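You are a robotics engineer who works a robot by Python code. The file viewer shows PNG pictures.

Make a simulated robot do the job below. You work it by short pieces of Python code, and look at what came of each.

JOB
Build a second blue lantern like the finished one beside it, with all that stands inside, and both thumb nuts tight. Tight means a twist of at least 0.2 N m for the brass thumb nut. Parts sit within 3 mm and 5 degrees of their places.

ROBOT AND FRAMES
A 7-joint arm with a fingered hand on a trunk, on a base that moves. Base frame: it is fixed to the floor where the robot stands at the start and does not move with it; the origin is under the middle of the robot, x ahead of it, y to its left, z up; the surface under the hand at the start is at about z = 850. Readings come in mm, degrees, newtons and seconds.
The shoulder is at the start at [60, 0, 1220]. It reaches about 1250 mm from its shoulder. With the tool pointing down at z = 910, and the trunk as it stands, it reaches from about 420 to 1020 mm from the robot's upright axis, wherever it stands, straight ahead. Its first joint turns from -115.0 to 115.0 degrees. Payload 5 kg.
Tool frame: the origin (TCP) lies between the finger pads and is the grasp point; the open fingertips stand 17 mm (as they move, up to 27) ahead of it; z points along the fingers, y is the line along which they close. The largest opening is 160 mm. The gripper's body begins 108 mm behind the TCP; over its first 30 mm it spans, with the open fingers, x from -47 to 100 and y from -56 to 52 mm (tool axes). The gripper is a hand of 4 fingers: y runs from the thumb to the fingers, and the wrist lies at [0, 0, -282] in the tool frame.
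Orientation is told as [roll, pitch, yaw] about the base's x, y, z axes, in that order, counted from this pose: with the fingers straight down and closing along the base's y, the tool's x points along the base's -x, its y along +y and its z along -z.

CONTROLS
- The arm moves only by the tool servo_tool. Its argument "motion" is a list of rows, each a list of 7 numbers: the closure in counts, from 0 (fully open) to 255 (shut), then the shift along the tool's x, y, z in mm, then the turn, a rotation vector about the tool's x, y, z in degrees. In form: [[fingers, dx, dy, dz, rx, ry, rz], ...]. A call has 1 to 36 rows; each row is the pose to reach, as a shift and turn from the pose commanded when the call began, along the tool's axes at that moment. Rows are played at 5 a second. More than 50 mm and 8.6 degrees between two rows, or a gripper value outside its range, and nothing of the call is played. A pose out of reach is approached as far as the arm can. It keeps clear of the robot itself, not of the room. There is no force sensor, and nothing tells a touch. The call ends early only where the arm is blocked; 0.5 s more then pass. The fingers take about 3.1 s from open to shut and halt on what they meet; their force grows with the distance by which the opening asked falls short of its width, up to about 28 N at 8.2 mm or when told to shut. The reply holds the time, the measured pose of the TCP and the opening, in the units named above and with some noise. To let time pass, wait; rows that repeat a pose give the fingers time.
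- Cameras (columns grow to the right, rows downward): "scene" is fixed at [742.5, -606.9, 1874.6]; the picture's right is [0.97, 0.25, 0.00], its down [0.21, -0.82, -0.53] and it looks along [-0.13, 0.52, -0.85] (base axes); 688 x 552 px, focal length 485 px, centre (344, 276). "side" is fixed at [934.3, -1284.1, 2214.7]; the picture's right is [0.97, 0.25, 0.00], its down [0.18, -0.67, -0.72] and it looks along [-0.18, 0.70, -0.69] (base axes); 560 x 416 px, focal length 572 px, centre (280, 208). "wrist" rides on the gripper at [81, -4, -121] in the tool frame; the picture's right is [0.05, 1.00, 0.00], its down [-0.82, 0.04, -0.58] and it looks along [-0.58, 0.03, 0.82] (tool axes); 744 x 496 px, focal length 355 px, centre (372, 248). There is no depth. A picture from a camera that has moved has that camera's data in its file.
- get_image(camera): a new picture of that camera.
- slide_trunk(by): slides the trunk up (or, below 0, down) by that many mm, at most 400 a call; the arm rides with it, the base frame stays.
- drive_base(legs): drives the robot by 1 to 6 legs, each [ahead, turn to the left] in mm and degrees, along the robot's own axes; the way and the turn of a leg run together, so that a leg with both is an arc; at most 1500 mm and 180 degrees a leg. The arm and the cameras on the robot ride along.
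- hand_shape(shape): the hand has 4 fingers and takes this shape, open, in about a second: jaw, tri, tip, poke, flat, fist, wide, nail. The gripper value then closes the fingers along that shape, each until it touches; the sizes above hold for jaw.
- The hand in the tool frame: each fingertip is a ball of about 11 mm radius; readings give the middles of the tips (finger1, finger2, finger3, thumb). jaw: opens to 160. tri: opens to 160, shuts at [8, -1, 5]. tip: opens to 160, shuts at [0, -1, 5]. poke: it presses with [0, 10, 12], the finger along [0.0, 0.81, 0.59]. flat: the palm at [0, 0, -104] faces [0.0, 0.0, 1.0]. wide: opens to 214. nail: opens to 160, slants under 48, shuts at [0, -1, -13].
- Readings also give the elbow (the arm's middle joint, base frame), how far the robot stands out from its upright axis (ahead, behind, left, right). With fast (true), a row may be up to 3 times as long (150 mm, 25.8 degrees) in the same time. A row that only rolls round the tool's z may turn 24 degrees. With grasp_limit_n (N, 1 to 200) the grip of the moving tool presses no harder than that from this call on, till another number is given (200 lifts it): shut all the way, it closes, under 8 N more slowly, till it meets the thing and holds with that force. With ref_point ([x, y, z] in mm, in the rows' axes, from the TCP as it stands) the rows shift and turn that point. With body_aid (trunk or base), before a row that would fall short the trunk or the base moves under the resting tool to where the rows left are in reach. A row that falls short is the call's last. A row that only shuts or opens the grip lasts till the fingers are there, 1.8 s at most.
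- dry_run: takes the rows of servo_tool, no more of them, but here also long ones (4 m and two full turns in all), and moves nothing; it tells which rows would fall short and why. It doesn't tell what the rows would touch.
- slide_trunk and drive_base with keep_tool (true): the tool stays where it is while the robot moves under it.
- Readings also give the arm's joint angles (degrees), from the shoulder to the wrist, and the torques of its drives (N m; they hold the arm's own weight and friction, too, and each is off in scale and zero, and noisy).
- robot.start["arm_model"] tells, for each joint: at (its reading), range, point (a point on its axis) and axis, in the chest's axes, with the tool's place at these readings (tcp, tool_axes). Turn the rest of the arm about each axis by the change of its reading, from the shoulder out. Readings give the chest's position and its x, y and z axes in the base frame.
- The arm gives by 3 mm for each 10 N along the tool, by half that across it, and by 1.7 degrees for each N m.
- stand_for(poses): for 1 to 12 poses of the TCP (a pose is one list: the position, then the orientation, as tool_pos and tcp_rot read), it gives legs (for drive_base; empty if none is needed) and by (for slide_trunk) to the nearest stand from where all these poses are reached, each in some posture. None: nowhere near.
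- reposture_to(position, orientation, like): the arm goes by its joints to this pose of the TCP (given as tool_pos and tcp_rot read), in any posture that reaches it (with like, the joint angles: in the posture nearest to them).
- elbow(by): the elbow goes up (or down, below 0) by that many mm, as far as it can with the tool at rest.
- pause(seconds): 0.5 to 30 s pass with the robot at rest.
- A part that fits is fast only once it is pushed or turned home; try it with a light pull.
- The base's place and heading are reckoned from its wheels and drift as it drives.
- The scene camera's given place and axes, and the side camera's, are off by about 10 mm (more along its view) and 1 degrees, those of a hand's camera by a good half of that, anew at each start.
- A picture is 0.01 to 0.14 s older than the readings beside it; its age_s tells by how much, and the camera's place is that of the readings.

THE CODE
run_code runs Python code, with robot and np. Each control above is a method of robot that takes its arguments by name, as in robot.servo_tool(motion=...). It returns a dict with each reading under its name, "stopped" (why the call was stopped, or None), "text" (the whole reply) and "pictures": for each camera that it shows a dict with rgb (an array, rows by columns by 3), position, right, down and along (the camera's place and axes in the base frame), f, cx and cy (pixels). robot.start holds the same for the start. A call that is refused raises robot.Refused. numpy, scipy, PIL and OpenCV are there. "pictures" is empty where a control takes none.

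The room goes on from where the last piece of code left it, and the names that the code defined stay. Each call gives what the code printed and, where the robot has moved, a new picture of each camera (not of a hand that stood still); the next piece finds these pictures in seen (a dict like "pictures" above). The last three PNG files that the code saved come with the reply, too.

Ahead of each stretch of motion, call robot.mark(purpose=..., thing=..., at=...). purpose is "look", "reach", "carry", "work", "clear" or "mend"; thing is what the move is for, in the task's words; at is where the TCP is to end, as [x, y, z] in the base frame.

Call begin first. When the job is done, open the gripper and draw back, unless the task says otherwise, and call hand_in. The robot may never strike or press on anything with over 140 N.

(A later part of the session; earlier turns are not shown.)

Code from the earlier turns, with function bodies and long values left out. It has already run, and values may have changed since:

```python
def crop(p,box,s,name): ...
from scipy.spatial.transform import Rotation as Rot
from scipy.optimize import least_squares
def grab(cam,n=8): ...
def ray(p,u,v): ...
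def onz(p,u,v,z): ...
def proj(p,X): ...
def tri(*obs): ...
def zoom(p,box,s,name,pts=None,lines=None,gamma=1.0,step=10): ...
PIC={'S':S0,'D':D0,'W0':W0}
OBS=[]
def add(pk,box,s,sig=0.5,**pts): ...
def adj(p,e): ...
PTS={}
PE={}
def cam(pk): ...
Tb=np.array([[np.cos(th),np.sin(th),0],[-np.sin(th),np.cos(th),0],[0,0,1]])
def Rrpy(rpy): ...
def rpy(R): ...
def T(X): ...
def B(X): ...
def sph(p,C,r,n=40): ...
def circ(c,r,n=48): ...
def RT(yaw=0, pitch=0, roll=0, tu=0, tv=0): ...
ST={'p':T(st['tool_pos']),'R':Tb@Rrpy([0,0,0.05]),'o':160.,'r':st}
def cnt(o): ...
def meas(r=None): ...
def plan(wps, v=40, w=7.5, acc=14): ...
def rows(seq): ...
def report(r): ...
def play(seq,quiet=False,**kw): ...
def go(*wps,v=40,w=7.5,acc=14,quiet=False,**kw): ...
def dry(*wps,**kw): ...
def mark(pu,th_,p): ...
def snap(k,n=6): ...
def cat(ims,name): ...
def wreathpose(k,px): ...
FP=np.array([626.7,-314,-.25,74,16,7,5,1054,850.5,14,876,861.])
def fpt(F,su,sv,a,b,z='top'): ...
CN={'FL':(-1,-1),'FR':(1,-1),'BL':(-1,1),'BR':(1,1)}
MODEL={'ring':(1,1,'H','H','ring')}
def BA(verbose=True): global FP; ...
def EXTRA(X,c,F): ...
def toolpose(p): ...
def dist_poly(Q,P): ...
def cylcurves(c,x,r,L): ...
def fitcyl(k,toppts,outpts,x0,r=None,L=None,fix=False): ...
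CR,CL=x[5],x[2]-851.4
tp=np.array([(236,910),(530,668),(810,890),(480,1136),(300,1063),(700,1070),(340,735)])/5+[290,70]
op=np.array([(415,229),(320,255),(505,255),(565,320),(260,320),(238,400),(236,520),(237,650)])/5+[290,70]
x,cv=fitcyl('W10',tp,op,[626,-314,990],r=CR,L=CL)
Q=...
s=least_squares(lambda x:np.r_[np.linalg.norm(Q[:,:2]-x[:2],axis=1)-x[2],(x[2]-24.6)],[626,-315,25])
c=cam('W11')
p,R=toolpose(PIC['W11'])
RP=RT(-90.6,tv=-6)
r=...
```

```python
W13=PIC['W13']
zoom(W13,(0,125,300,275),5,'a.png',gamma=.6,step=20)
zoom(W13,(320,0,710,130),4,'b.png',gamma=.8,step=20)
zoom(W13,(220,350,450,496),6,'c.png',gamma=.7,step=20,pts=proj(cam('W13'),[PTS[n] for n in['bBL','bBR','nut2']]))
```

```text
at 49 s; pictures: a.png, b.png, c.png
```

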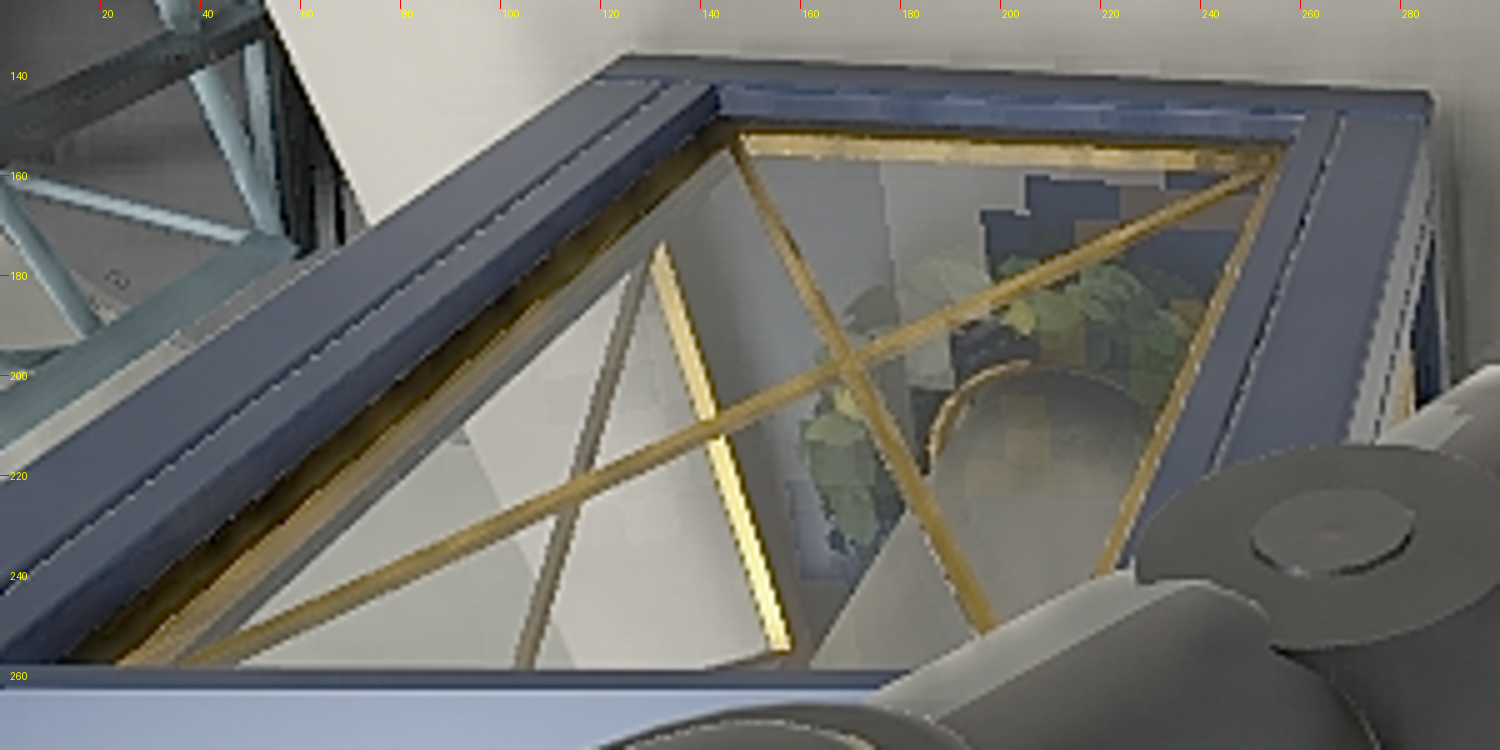

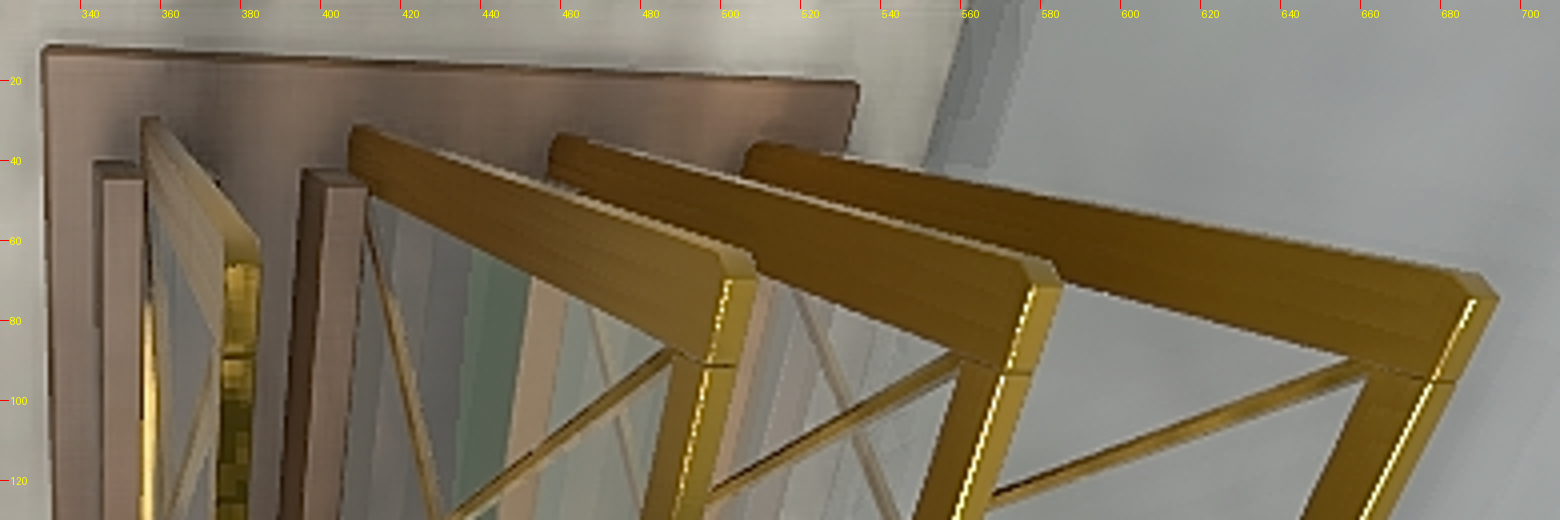

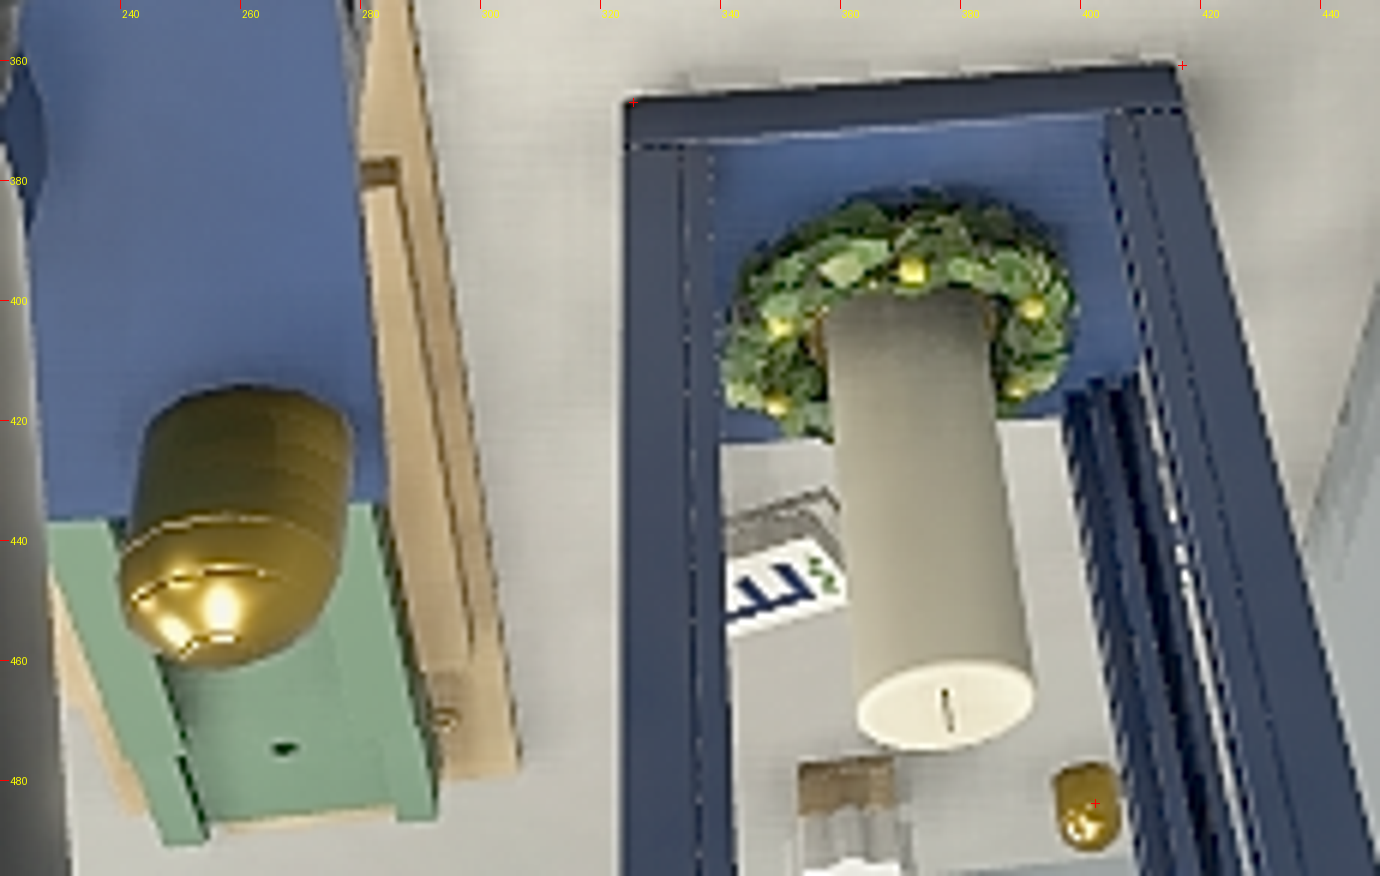

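```python
add('W13',(320,0),4,sig=.8,p1f=(241,258),p2f=(741,276),p3f=(1049,283),p4f=(1487,293),kBL=(47,48))
add('W13',(230,20),4,sig=.7,p1n=(562,1025),kFL=(418,601),Ga=(466,835),Gc=(680,888),Gd=(622,758))
add('W13',(220,350),6,bBL=(623,101),bBR=(1176,63),hole=(285,747),nut2=(1087,803))
OBS[:]=[o for o in OBS if o[1] not in('nut2',) or o[0] in('S','D')]
OBS[:]=[o for o in OBS if not(o[0]=='W13' and o[1] in('Ga','Gc','Gd'))]
sd=BA();print(PE)
for n in['p1n','p1f','p2n','p2f','p3n','p3f','p4n','p4f','kFL','kBL','rA','rB','rC','nut1','nut2']:print(n,T(PTS[n]))
print(toolpose(W13)[0],W13['pose'][0],W13['cmd'][0])
c=cam('W13')
print([T(onz(c,320+x/4,y/4,T(PTS['kBL'])[2])) for x,y in[(150,117),(360,125),(562,133),(758,142)]])
print([T(onz(c,320+x/4,y/4,T(PTS['p1f'])[2])) for x,y in[(223,265),(260,265)]])
```

```text
{'S': array([-3.52, -0.73, -4.58,  0.23,  0.07,  0.95]), 'D': array([-4.63,  0.06,  5.32,  0.18,  0.43,  0.05]), 'W': array([-0.8 , -0.17,  3.85,  0.21,  0.06,  0.67])} sdW [0.53 0.78 1.08 0.06 0.08 0.09] cost 71.14122600135704 250
FP [ 624.97 -314.19   -0.36   74.36   15.63    6.96    4.96 1055.03  850.63   17.38  876.64  860.63] 
sd [0.58 0.57 0.1  0.17 0.13 0.1  0.1  1.25 1.34 0.24 1.5  3.28]
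  res ('S', 'p1n') [-0.05  1.47]
  res ('W0', 'p2f') [-1.24 -0.22]
  res ('W1', 'tBL') [-1.14 -0.99]
  res ('W4', 'tBL') [2.12 0.59]
  res ('W1', 'BL_t_l') [1.35 0.04]
{'W0': array([-0.37,  0.07, -0.12, -0.  , -0.09, -0.1 ]), 'W1': array([ 0.21, -0.01, -0.4 ,  0.01,  0.07,  0.18]), 'W2': array([ 0.06,  0.01,  0.09, -0.01,  0.  , -0.02]), 'W4': array([-0.08,  0.08,  0.38,  0.01, -0.02,  0.04]), 'W13': array([ 0.13, -0.15,  0.05, -0.  ,  0.03, -0.05])}
p1n [ 592.74  104.65 1046.49]
p1f [ 593.67  217.31 1045.79]
p2n [ 646.03  103.69 1048.72]
p2f [ 648.36  217.22 1045.53]
p3n [ 681.29  104.76 1049.  ]
p3f [ 683.92  217.16 1046.1 ]
p4n [ 736.36  103.76 1047.68]
p4f [ 738.55  217.13 1045.87]
kFL [575.92  91.67 854.15]
kBL [576.36 230.26 855.39]
rA [499.15 543.82 852.3 ]
rB [660.35 575.28 852.3 ]
rC [692.58 411.83 852.28]
nut1 [721.37  14.23 859.57]
nut2 [ 711.33 -681.01  860.21]
[ 586.83  160.48 1092.37] [ 587.72  161.56 1092.2 ] [ 586.  162. 1092.]
[array([598.4 , 219.12, 855.39]), array([644.03, 218.96, 855.39]), array([689.41, 218.75, 855.39]), array([734.98, 218.3 , 855.39])]
[array([ 591.43,  216.91, 1045.79]), array([ 595.32,  216.99, 1045.79])]
at 49 s; pictures: none, as the robot has not moved
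```

```python
r=go(dict(p=[592.3,161,1062],r=10,o=20),dict(p=[593,161,1032],v=16,o=18))
r=play([(ST['p'],ST['R'],0)]*3);print(r['fingertips']);snap('W14')
zoom(PIC['W14'],(290,20,470,400),3,'a.png',gamma=.8,step=20)
```

```text
t 49.9 pos [ 592.66  159.01 1031.5 ] err [-0.34 -1.99 -0.5 ] rerr [0.14 0.1  0.2 ] open 19.6 stopped None
   q [-28.3, 23.5, 11.9, 121.5, -13.0, 30.5, 31.4] tau [1.4, -35.29, -1.06, -14.01, -0.44, 0.08, 0.04]
t 51.8 pos [ 592.91  158.82 1031.1 ] err [-0.09 -2.18 -0.9 ] rerr [0.14 0.1  0.2 ] open 1.2 stopped None
   q [-28.4, 23.5, 11.8, 121.6, -13.1, 30.3, 31.5] tau [1.29, -37.12, -1.46, -14.66, -0.37, 0.12, 0.22]
[[30.3, 7.5, 5.2], [0.3, 9.0, 5.4], [-30.2, 9.5, 6.3], [-0.1, -12.4, 3.5]]
at 52 s; pictures: scene, wrist, side, a.png
```

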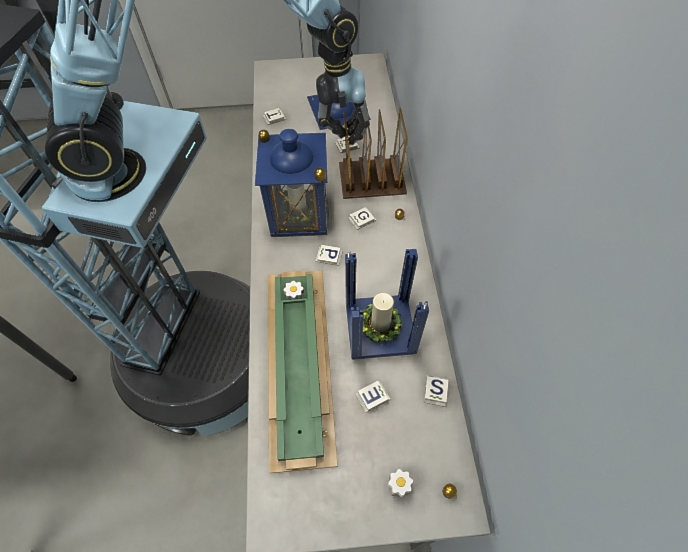

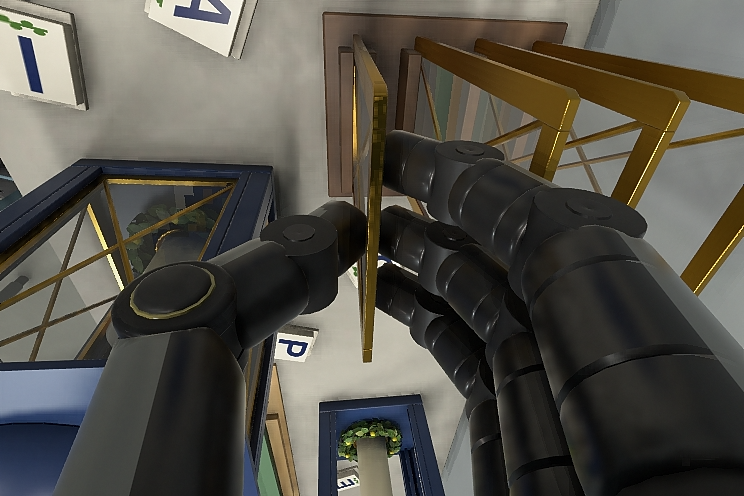

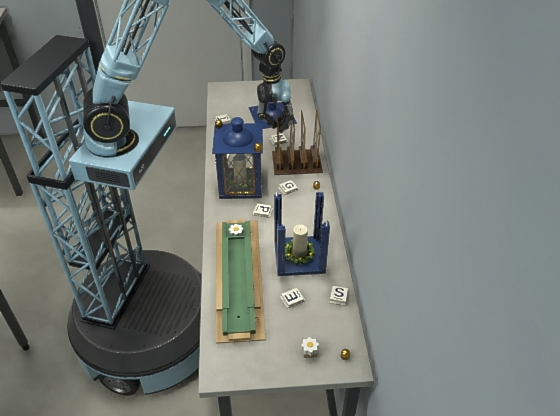

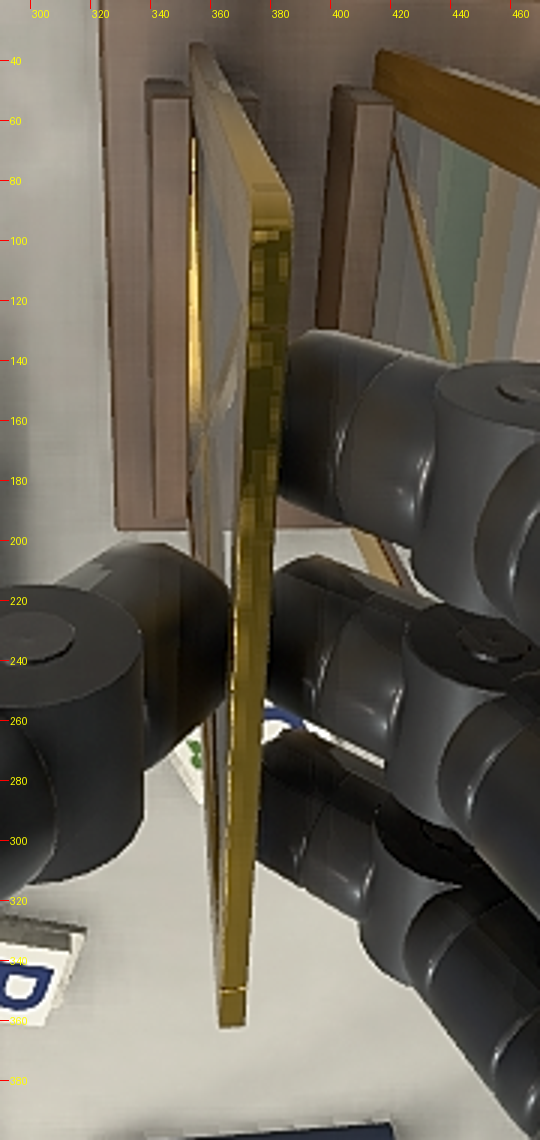

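```python
mark('carry','pane',[691.5,-315,1042])
r=go(dict(p=[592.3,161,1075],v=16,r=15),dict(p=[605,110,1230],r=70),dict(p=[691,-130,1275],r=60,R=RT(-90.4,tv=-5)),dict(p=[691,-314,1268],r=10),dict(p=[691,-314,1254]),v=36)
snap('W15');print(r['fingertips'])
def framelines(c,F=None):
    F=FP if F is None else F;L=[]
    for su,sv in CN.values():
        for pts in([('0','0'),('c','0'),('c','c'),('0','c'),('0','0')],[('c','0'),('l','0'),('l','t'),('c','t')],[('c','ct'),('l','ct'),('l','c'),('c','c')],[('0','c'),('0','l'),('t','l'),('t','c')],[('ct','c'),('ct','l'),('c','l'),('c','c')]):
            L.append(proj(c,np.array([fpt(F,su,sv,a,b) for a,b in pts])@Tb))
    return L
zoom(PIC['W15'],(310,20,430,210),6,'a.png',gamma=.7,lines=framelines(cam('W15')))
zoom(PIC['W15'],(290,20,470,400),3,'b.png',gamma=.8,step=20)
```

```text
t 56.7 pos [ 690.77 -314.42 1253.8 ] err [-0.23 -0.42 -0.2 ] rerr [-0.14 -0.1  -0.2 ] open 0.9 stopped None
   q [8.3, 22.6, 2.0, 89.1, 1.5, 63.7, -25.4] tau [0.11, -42.44, -2.17, -19.24, -0.36, 0.07, 0.16]
[[30.3, 7.5, 5.2], [0.3, 9.0, 5.4], [-30.2, 9.5, 6.3], [-0.1, -12.8, 3.0]]
at 57 s; pictures: scene, wrist, side, a.png, b.png
```

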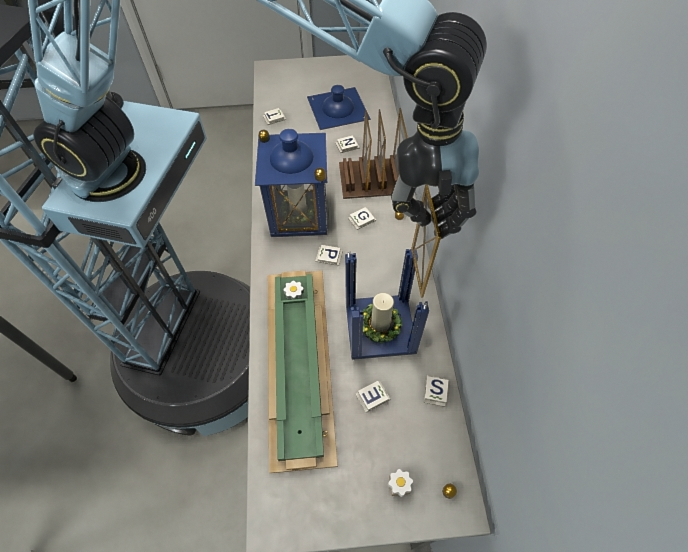

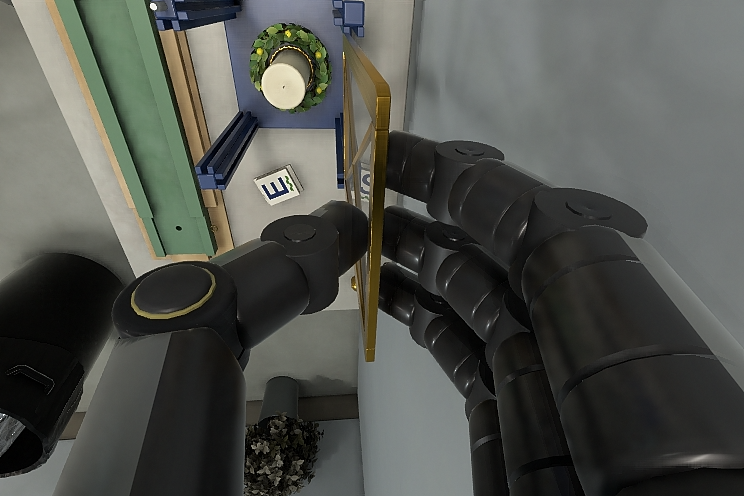

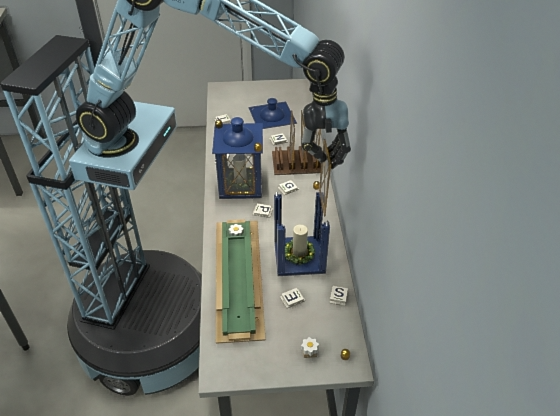

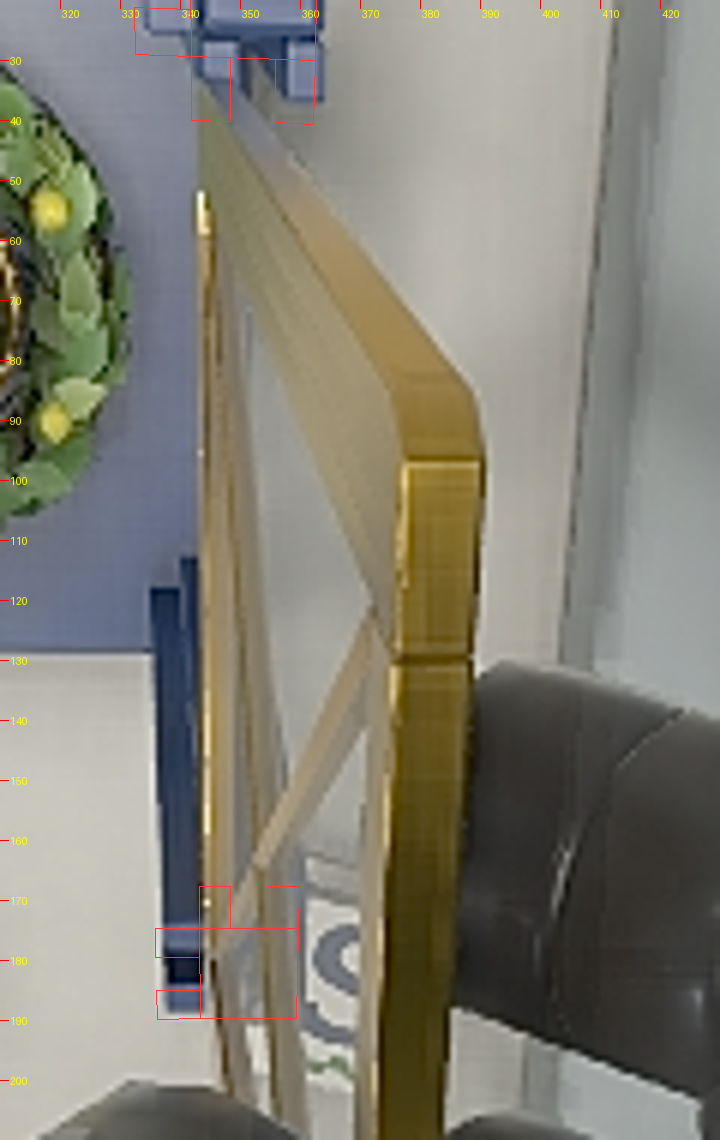

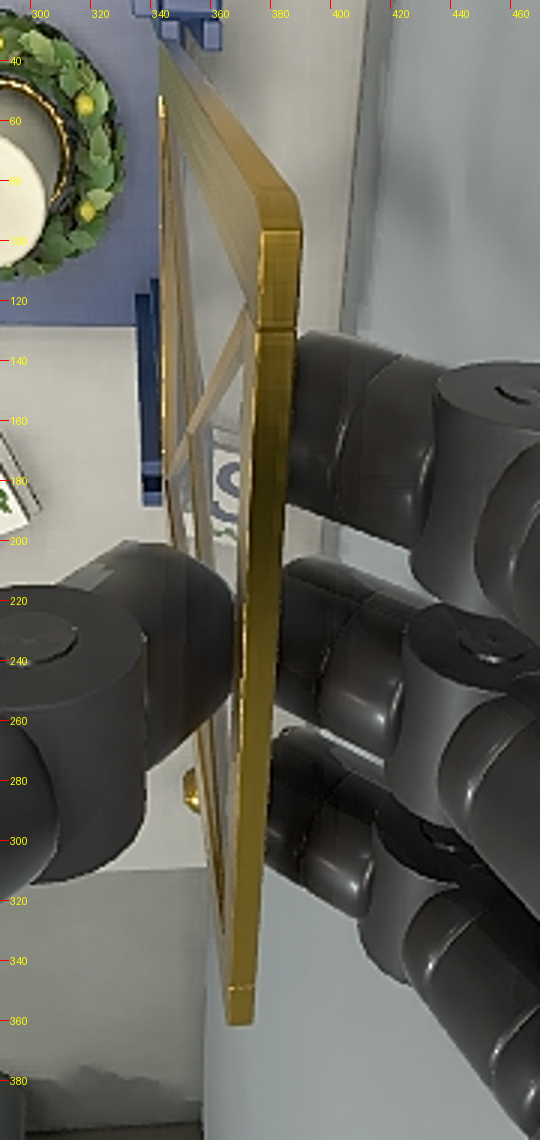

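```python
W15=PIC['W15']=dict(PIC['W15'],rgb=grab('wrist',16)['rgb'])
cat([zoom(W15,(325,0,395,105),10,None,gamma=.7),zoom(W15,(325,150,385,255),10,None,gamma=.7)],'a.png')
cat([zoom(W15,(145,0,215,45),10,None,gamma=.6),zoom(W15,(185,150,245,200),10,None,gamma=.6)],'b.png')
zoom(W15,(345,290,395,370),10,'c.png',gamma=.7)
```

```text
at 57 s; pictures: a.png, b.png, c.png
```

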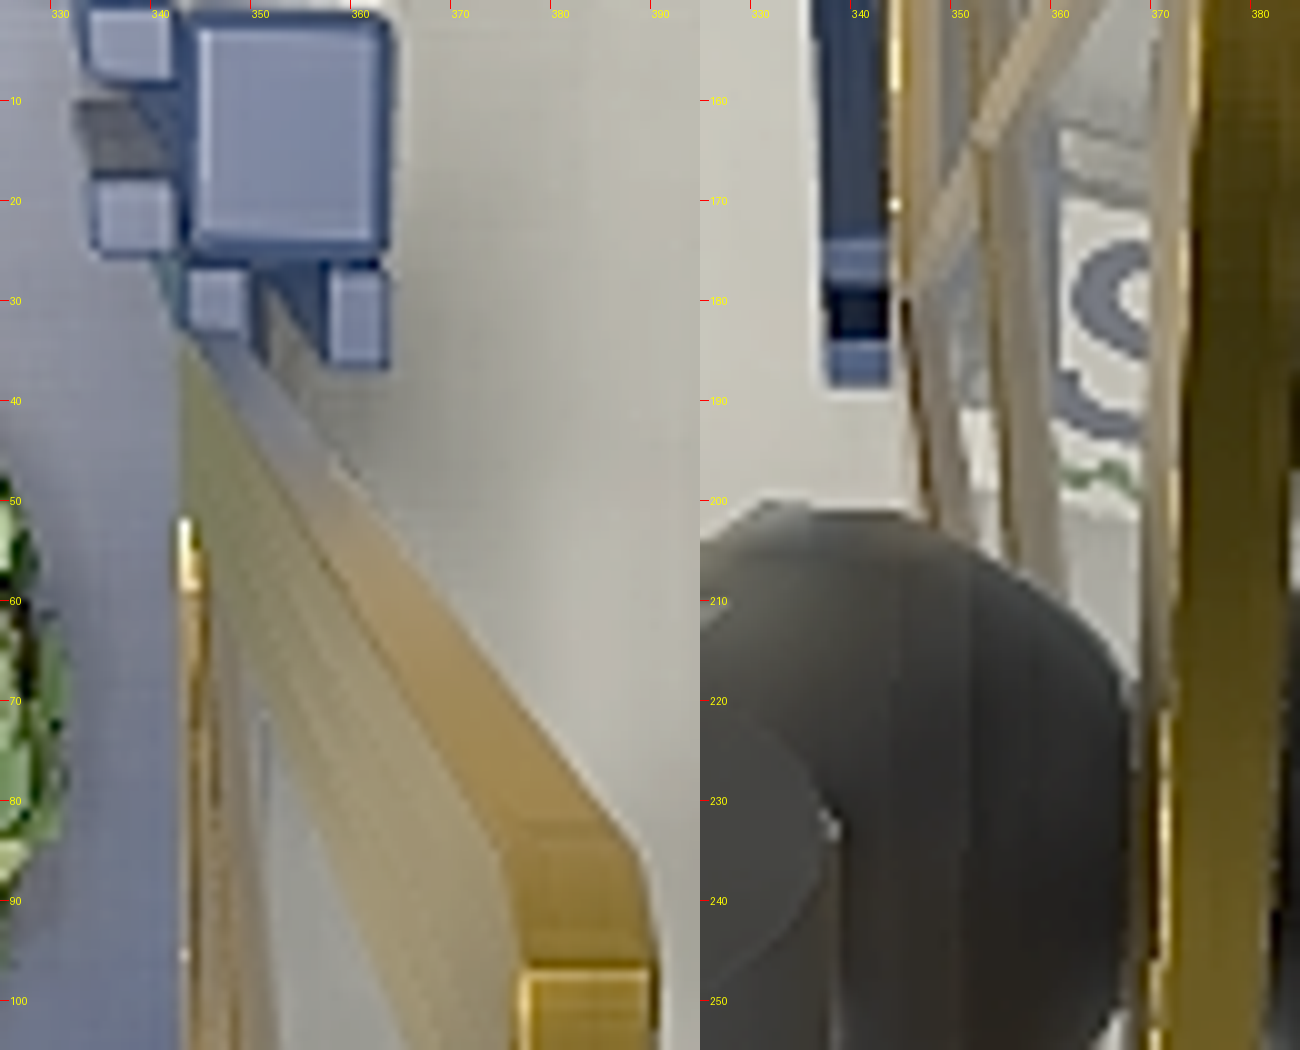

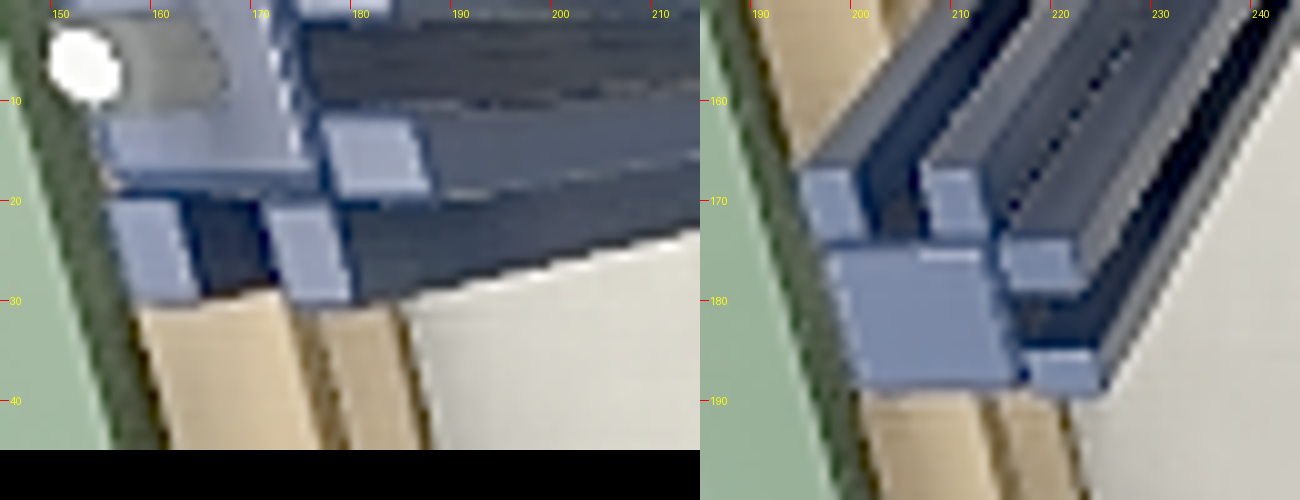

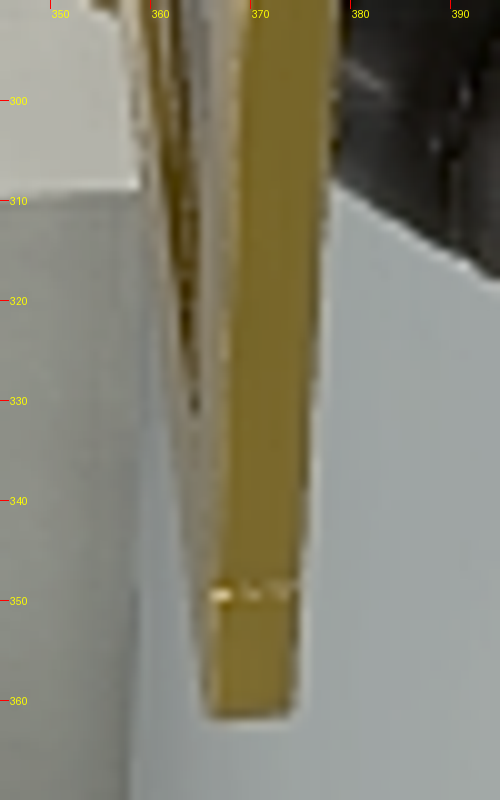

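```python
def px(box,s,pts,off=0): return (np.array(pts,float).reshape(-1,2)-[off,0])/s+box
def fitframe(k,obs,free_z=False):
    c=cam(k);ns=list(obs);uv=np.array([obs[n] for n in ns]).reshape(-1,2)
    def mk(x):
        F=FP.copy();F[:3]=x[:3];F[7]=x[3];return F
    f=lambda x:np.r_[(proj(c,np.array([fpt(mk(x),*MODEL[n]) for n in ns])@Tb)-uv).ravel()/.5,(x[3]-FP[7])/1.0,(x[2]-FP[2])/.3]
    s=least_squares(f,np.r_[FP[:3],FP[7]],loss='soft_l1');print(k,'frame',s.x,'rms',np.sqrt(np.mean(s.fun**2))*.5);return mk(s.x)
def D_(box,s,off=0,**k): return {n:px(box,s,v,off)[0] for n,v in k.items()}
fo={**D_((325,0),10,tBR=(398,8),BR_l_t=(88,82),BR_l_ct=(89,175),BR_l_c=(90,260),BR_0_l=(391,373),BR_t_l=(326,371)),
**D_((325,150),10,700,FR_l_c=(822,238),FR_l_ct=(825,287),FR_l_t=(826,338),FR_l_0=(828,390)),
**D_((145,0),10,BL_0_l=(138,307),BL_t_l=(203,307),BL_ct_l=(297,308),BL_c_l=(357,310),BL_l_c=(436,200),BL_l_ct=(418,113),studBL=(85,65)),
**D_((185,150),10,700,FL_0_l=(797,168),FL_t_l=(851,166),FL_ct_l=(918,166),FL_c_l=(975,165),FL_l_c=(1072,238),FL_l_ct=(1088,295),FL_l_t=(1097,348),FL_l_0=(1108,395),tFL=(855,392))}
F15=fitframe('W15',fo)
PW,PH,PT,PC=116.,190.,4.,2.5
# pane axes like the tool's: x across (toward camera), y normal, z down; origin top middle
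def ppt(sx,sy,w,W=None,H=None):
    W=W or PW;H=H or PH
    return {'T':np.array([sx*(W/2-PC),sy*PT/2,0]),'t':np.array([sx*W/2,sy*PT/2,PC]),'b':np.array([sx*W/2,sy*PT/2,H-PC]),'B':np.array([sx*(W/2-PC),sy*PT/2,H])}[w]
PED={'topL':((1,-1,'T'),(-1,-1,'T')),'topR':((1,1,'T'),(-1,1,'T')),'nearL':((1,-1,'t'),(1,-1,'b')),'nearR':((1,1,'t'),(1,1,'b')),'botL':((1,-1,'B'),(-1,-1,'B')),'farL':((-1,-1,'t'),(-1,-1,'b'))}
def panepose(k,x):
    p,R=toolpose(PIC[k]);return p+R@x[:3],R@Rot.from_rotvec(np.radians(x[3:6])).as_matrix()
def panelines(k,x):
    c=cam(k);o,Rp=panepose(k,x);W,H=x[6:8];L=[]
    for sy in(-1,1):L.append(proj(c,np.array([o+Rp@ppt(sx,sy,w,W,H) for sx,w in[(1,'T'),(1,'t'),(1,'b'),(1,'B'),(-1,'B'),(-1,'b'),(-1,'t'),(-1,'T'),(1,'T')]])@Tb))
    return L
def fitpane(k,pts,eds,x0=(2,0,-14,6,0,0)):
    c=cam(k)
    def f(x):
        o,Rp=panepose(k,x);P=lambda q:proj(c,B(o+Rp@ppt(*q,x[6],x[7])));r=[]
        for q,uv in pts:r+=list((P(q)-uv)/.5)
        for e,Q in eds.items():
            a,b=P(PED[e][0]),P(PED[e][1]);n=np.array([a[1]-b[1],b[0]-a[0]]);n/=np.linalg.norm(n);r+=list((Q-a)@n/.4)
        return np.r_[r,(x[6]-PW)/.4,(x[7]-PH)/.7]
    s=least_squares(f,np.r_[x0,PW,PH],loss='soft_l1');sd=np.sqrt(np.diag(np.linalg.pinv(s.jac.T@s.jac)));print(k,'pane',s.x,'sd',sd,'\n  res',s.fun);return s.x
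def paneinfo(k,x):
    o,Rp=panepose(k,x);print('top',o,'bottom',o+Rp@[0,0,x[7]],'corners',o+Rp@[x[6]/2,0,x[7]],o+Rp@[-x[6]/2,0,x[7]],'down',np.degrees(Rp[:,2]),'xdir',np.degrees(Rp[:,0]))
a_=(325,0);b_=(325,150);c_=(345,290)
pts=[((1,-1,'b'),px(a_,10,(180,330))[0]),((1,1,'b'),px(a_,10,(240,333))[0]),((1,-1,'T'),px(a_,10,(516,965))[0]),((1,1,'T'),px(a_,10,(657,962))[0]),((1,-1,'t'),px(a_,10,(502,838))[0]),((1,1,'t'),px(a_,10,(635,835))[0]),((-1,-1,'T'),px(c_,10,(207,720))[0]),((-1,1,'T'),px(c_,10,(295,720))[0])]
eds={'botL':np.r_[px(a_,10,[(178,450),(176,700),(178,1000)]),px(b_,10,[(886,100),(889,200)],700)],'farL':np.r_[px(b_,10,[(900,310),(925,490)],700),px(c_,10,[(137,190),(195,640)])],'topR':px(c_,10,[(333,150),(313,450)]),'nearR':px(a_,10,[(415,575),(560,750)]),'nearL':px(a_,10,[(300,520),(420,710)])}
x15=fitpane('W15',pts,eds);paneinfo('W15',x15)
print('groove',fpt(F15,1,1,'m','c'),fpt(F15,1,-1,'m','c'));print(toolpose(W15)[0])
L=panelines('W15',x15)+framelines(cam('W15'),F15)
cat([zoom(W15,(325,0,395,105),10,None,gamma=.7,lines=L),zoom(W15,(325,150,385,255),10,None,gamma=.7,lines=L)],'a.png')
```

```text
W15 frame [ 626.18 -311.78   -0.31 1057.62] rms 0.3110824474919438
W15 pane [  2.38   0.52 -17.31   6.    -0.41  -0.4  116.   190.1 ] sd [0.28 0.07 0.44 0.06 0.07 0.07 0.4  0.71] 
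  res [-0.54  0.19 -1.   -0.04 -1.64 -0.94 -0.21  0.   -0.38  0.52  2.46  1.57  0.22  0.52  0.48 -0.8  -0.25  0.97  1.32  1.03  0.57  3.12  4.02 -0.58
  0.56 -0.45  0.07 -3.07 -2.38  0.63  0.56 -0.    0.14]
top [ 689.23 -312.4  1270.59] bottom [ 685.69 -314.27 1080.54] corners [ 685.88 -256.27 1079.96] [ 685.51 -372.27 1081.11] down [ -1.07  -0.56 -57.28] xdir [ 0.18 57.3  -0.57]
groove [ 693.05 -253.41 1057.62] [ 692.41 -370.87 1057.62]
[ 690.18 -314.84 1253.3 ]
at 57 s; pictures: a.png
```

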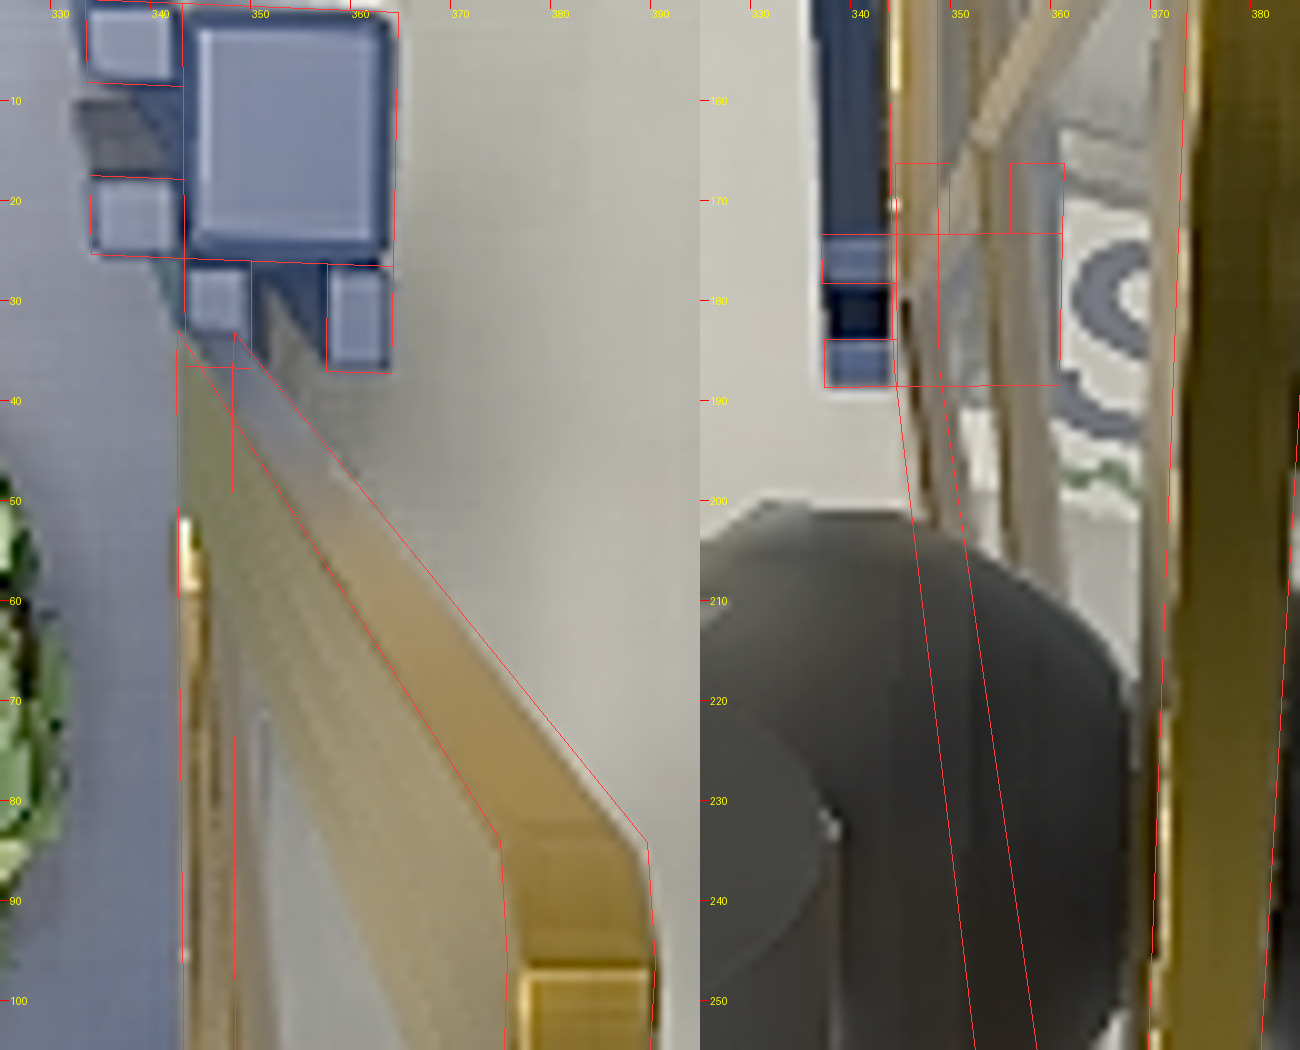

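```python
def target(k,x,F,side,dz,extra=(0,0,0)):
    # commanded pose that puts the pane's foot dz over the post tops of that side
    o,Rp=panepose(k,x);p,R=toolpose(PIC[k]);pc,Rc=PIC[k]['cmd']
    if side[0]=='u': A,Bq=fpt(F,side[1],1,'m','c'),fpt(F,side[1],-1,'m','c')
    else: A,Bq=fpt(F,1,side[1],'c','m'),fpt(F,-1,side[1],'c','m')
    xd=(A-Bq)/np.linalg.norm(A-Bq);xd*=np.sign(xd@Rp[:,0]);zd=np.array([0,0,-1.]);Rg=np.c_[xd,np.cross(zd,xd),zd]
    dR=Rg@Rp.T;foot=o+Rp@[0,0,x[7]];pn=(A+Bq)/2+[0,0,dz]-dR@(foot-p)
    print('foot off',foot-(A+Bq)/2,'turn',Rot.from_matrix(dR).as_rotvec(degrees=True))
    return dict(p=pc+(pn-p)+extra,R=dR@Rc)
t=target('W15',x15,F15,('u',1),3);print(t['p'])
r=go(dict(t,p=t['p']+[0,0,14],r=5,v=8),dict(t,v=8));snap('W16',16)
W16=PIC['W16'];F_=FP.copy();F_[:]=F15
L=panelines('W16',x15)+framelines(cam('W16'),F15)
cat([zoom(W16,(325,0,395,105),10,None,gamma=.7),zoom(W16,(325,150,385,255),10,None,gamma=.7)],'a.png')
cat([zoom(W16,(325,0,395,105),10,None,gamma=.7,lines=L),zoom(W16,(325,150,385,255),10,None,gamma=.7,lines=L)],'b.png')
```

```text
foot off [-7.03 -2.13 22.91] turn [ 0.56 -1.07 -0.13]
[ 694.82 -313.58 1234.12]
t 57.7 pos [ 693.74 -314.7  1233.7 ] err [-1.08 -1.13 -0.42] rerr [ 0.09  0.06 -0.18] open 0.9 stopped None
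   q [8.8, 23.5, 2.3, 90.3, 2.5, 61.1, -26.1] tau [1.54, -42.42, -2.01, -18.92, -0.24, 0.1, 0.2]
at 58 s; pictures: scene, wrist, side, a.png, b.png
```

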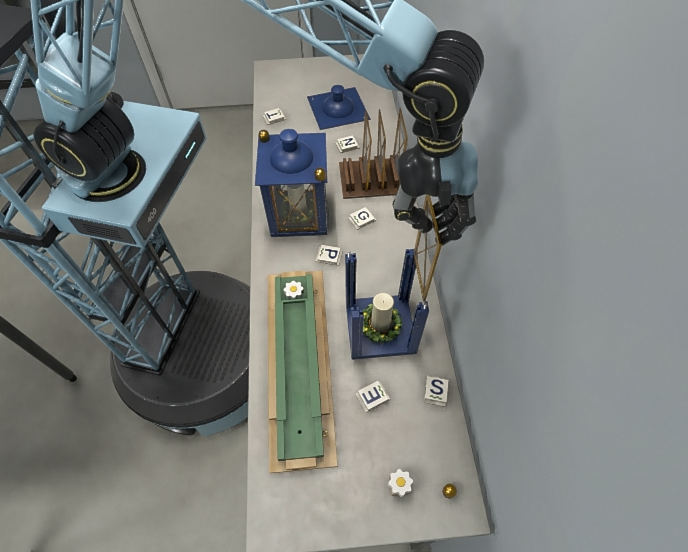

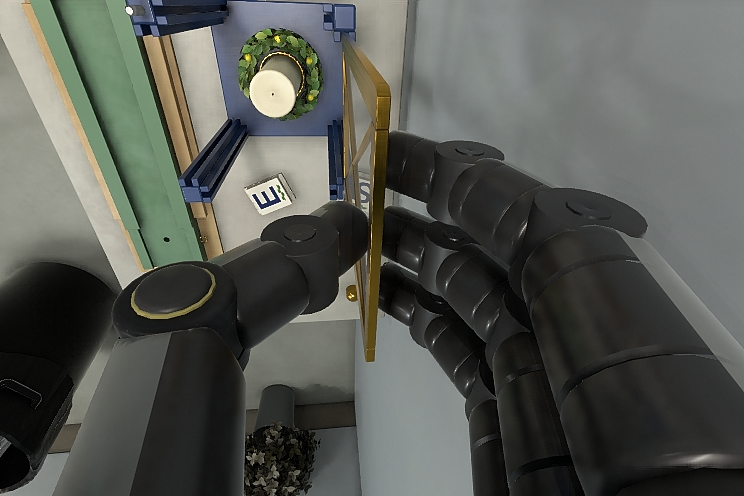

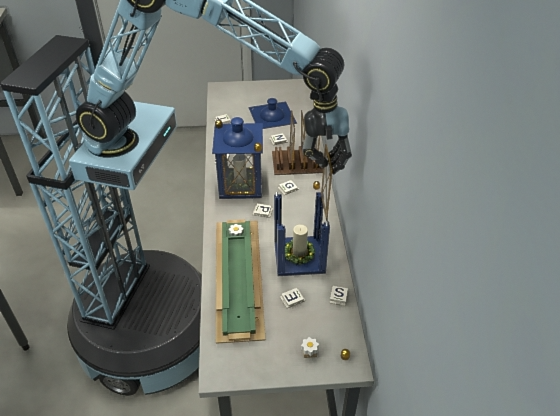

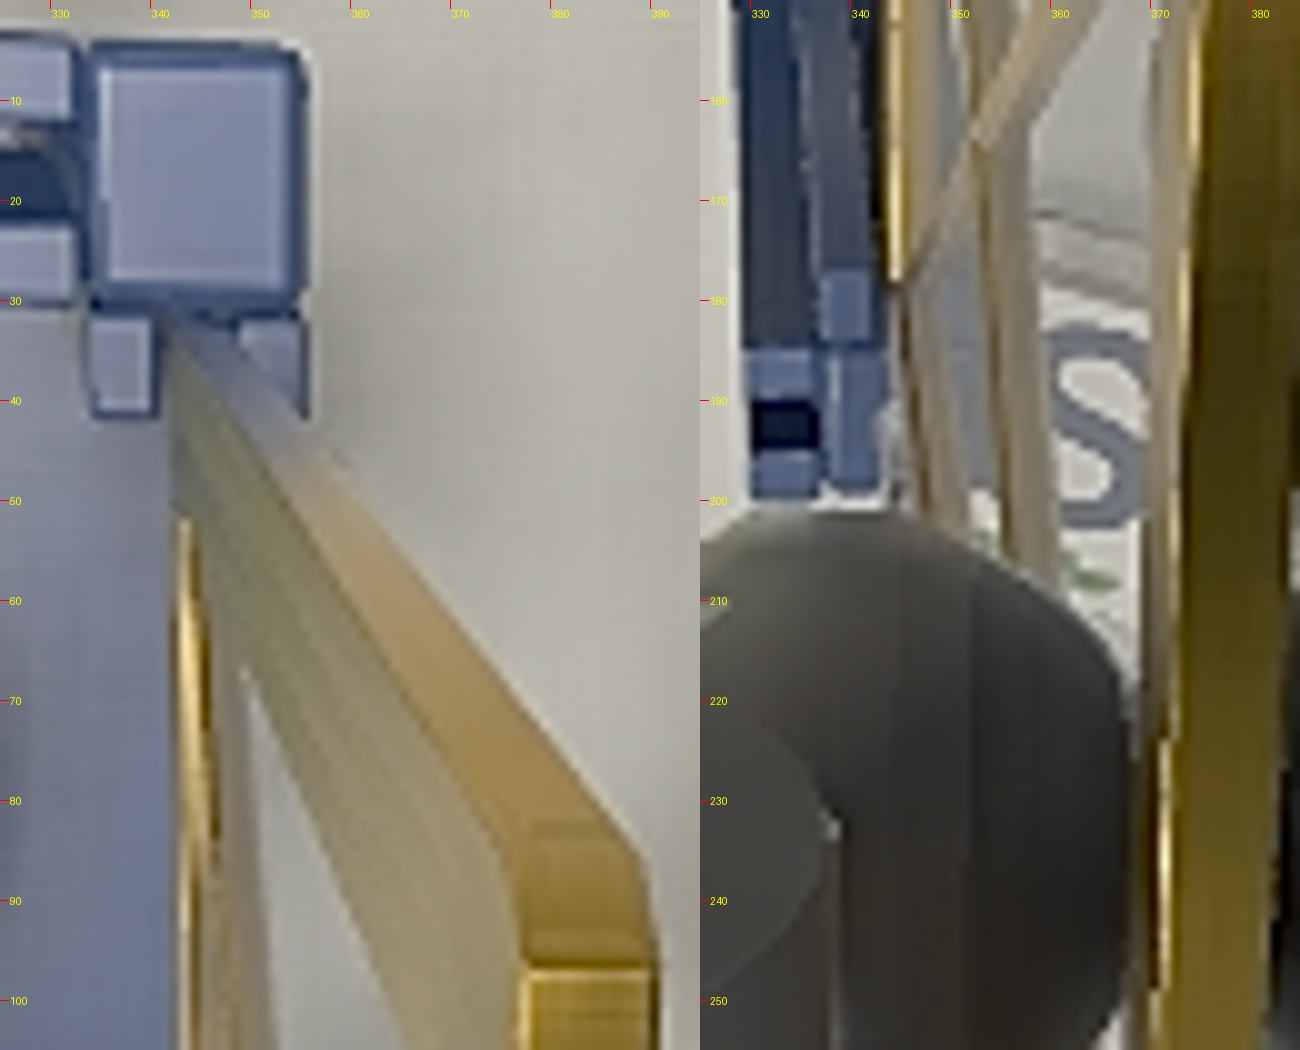

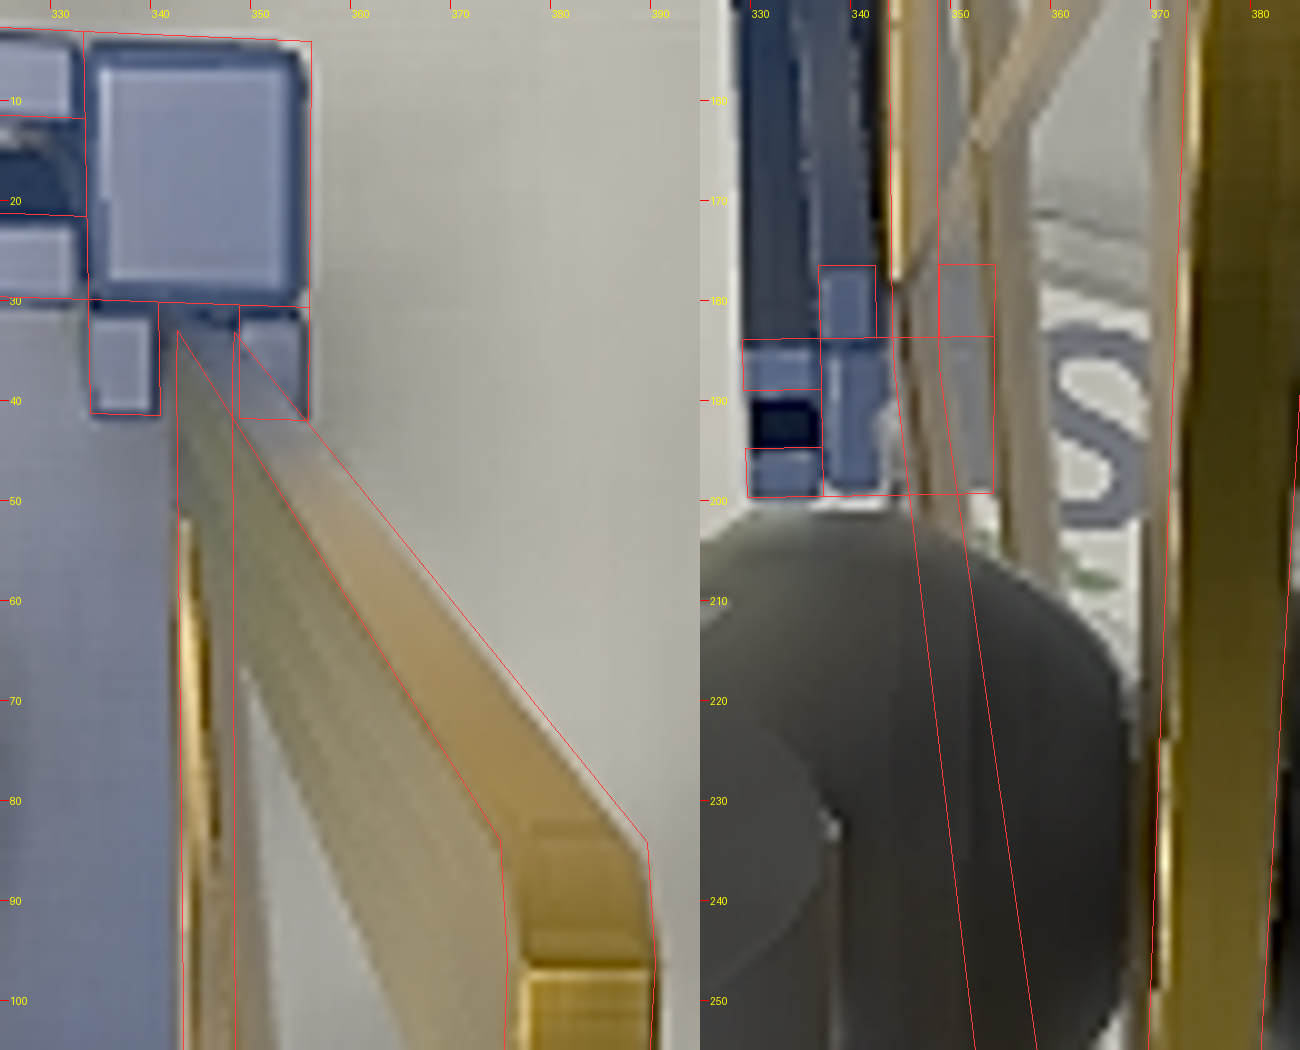

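```python
p0=ST['p']+[-.3,.5,0]
r=go(dict(p=p0-[0,0,2],v=3),dict(p=p0-[0,0,9],v=3),dict(p=p0-[0,0,24],v=8));print(r['fingertips']);snap('W17',10)
L=panelines('W17',x15)+framelines(cam('W17'),F15)
cat([zoom(PIC['W17'],(320,0,395,120),8,None,gamma=.7,lines=L),zoom(PIC['W17'],(320,150,395,270),8,None,gamma=.7,lines=L)],'b.png')
```

```text
t 59.3 pos [ 695.24 -313.11 1210.6 ] err [ 0.72 -0.03  0.48] rerr [ 0.09  0.06 -0.18] open 0.7 stopped None
   q [8.8, 24.5, 2.3, 92.0, 2.5, 58.5, -26.2] tau [0.85, -44.72, -3.21, -19.28, 0.0, 0.08, 0.04]
[[30.3, 7.5, 5.2], [0.3, 9.0, 5.4], [-30.2, 9.5, 6.3], [-0.1, -12.8, 3.0]]
at 59 s; pictures: scene, wrist, side, b.png
```

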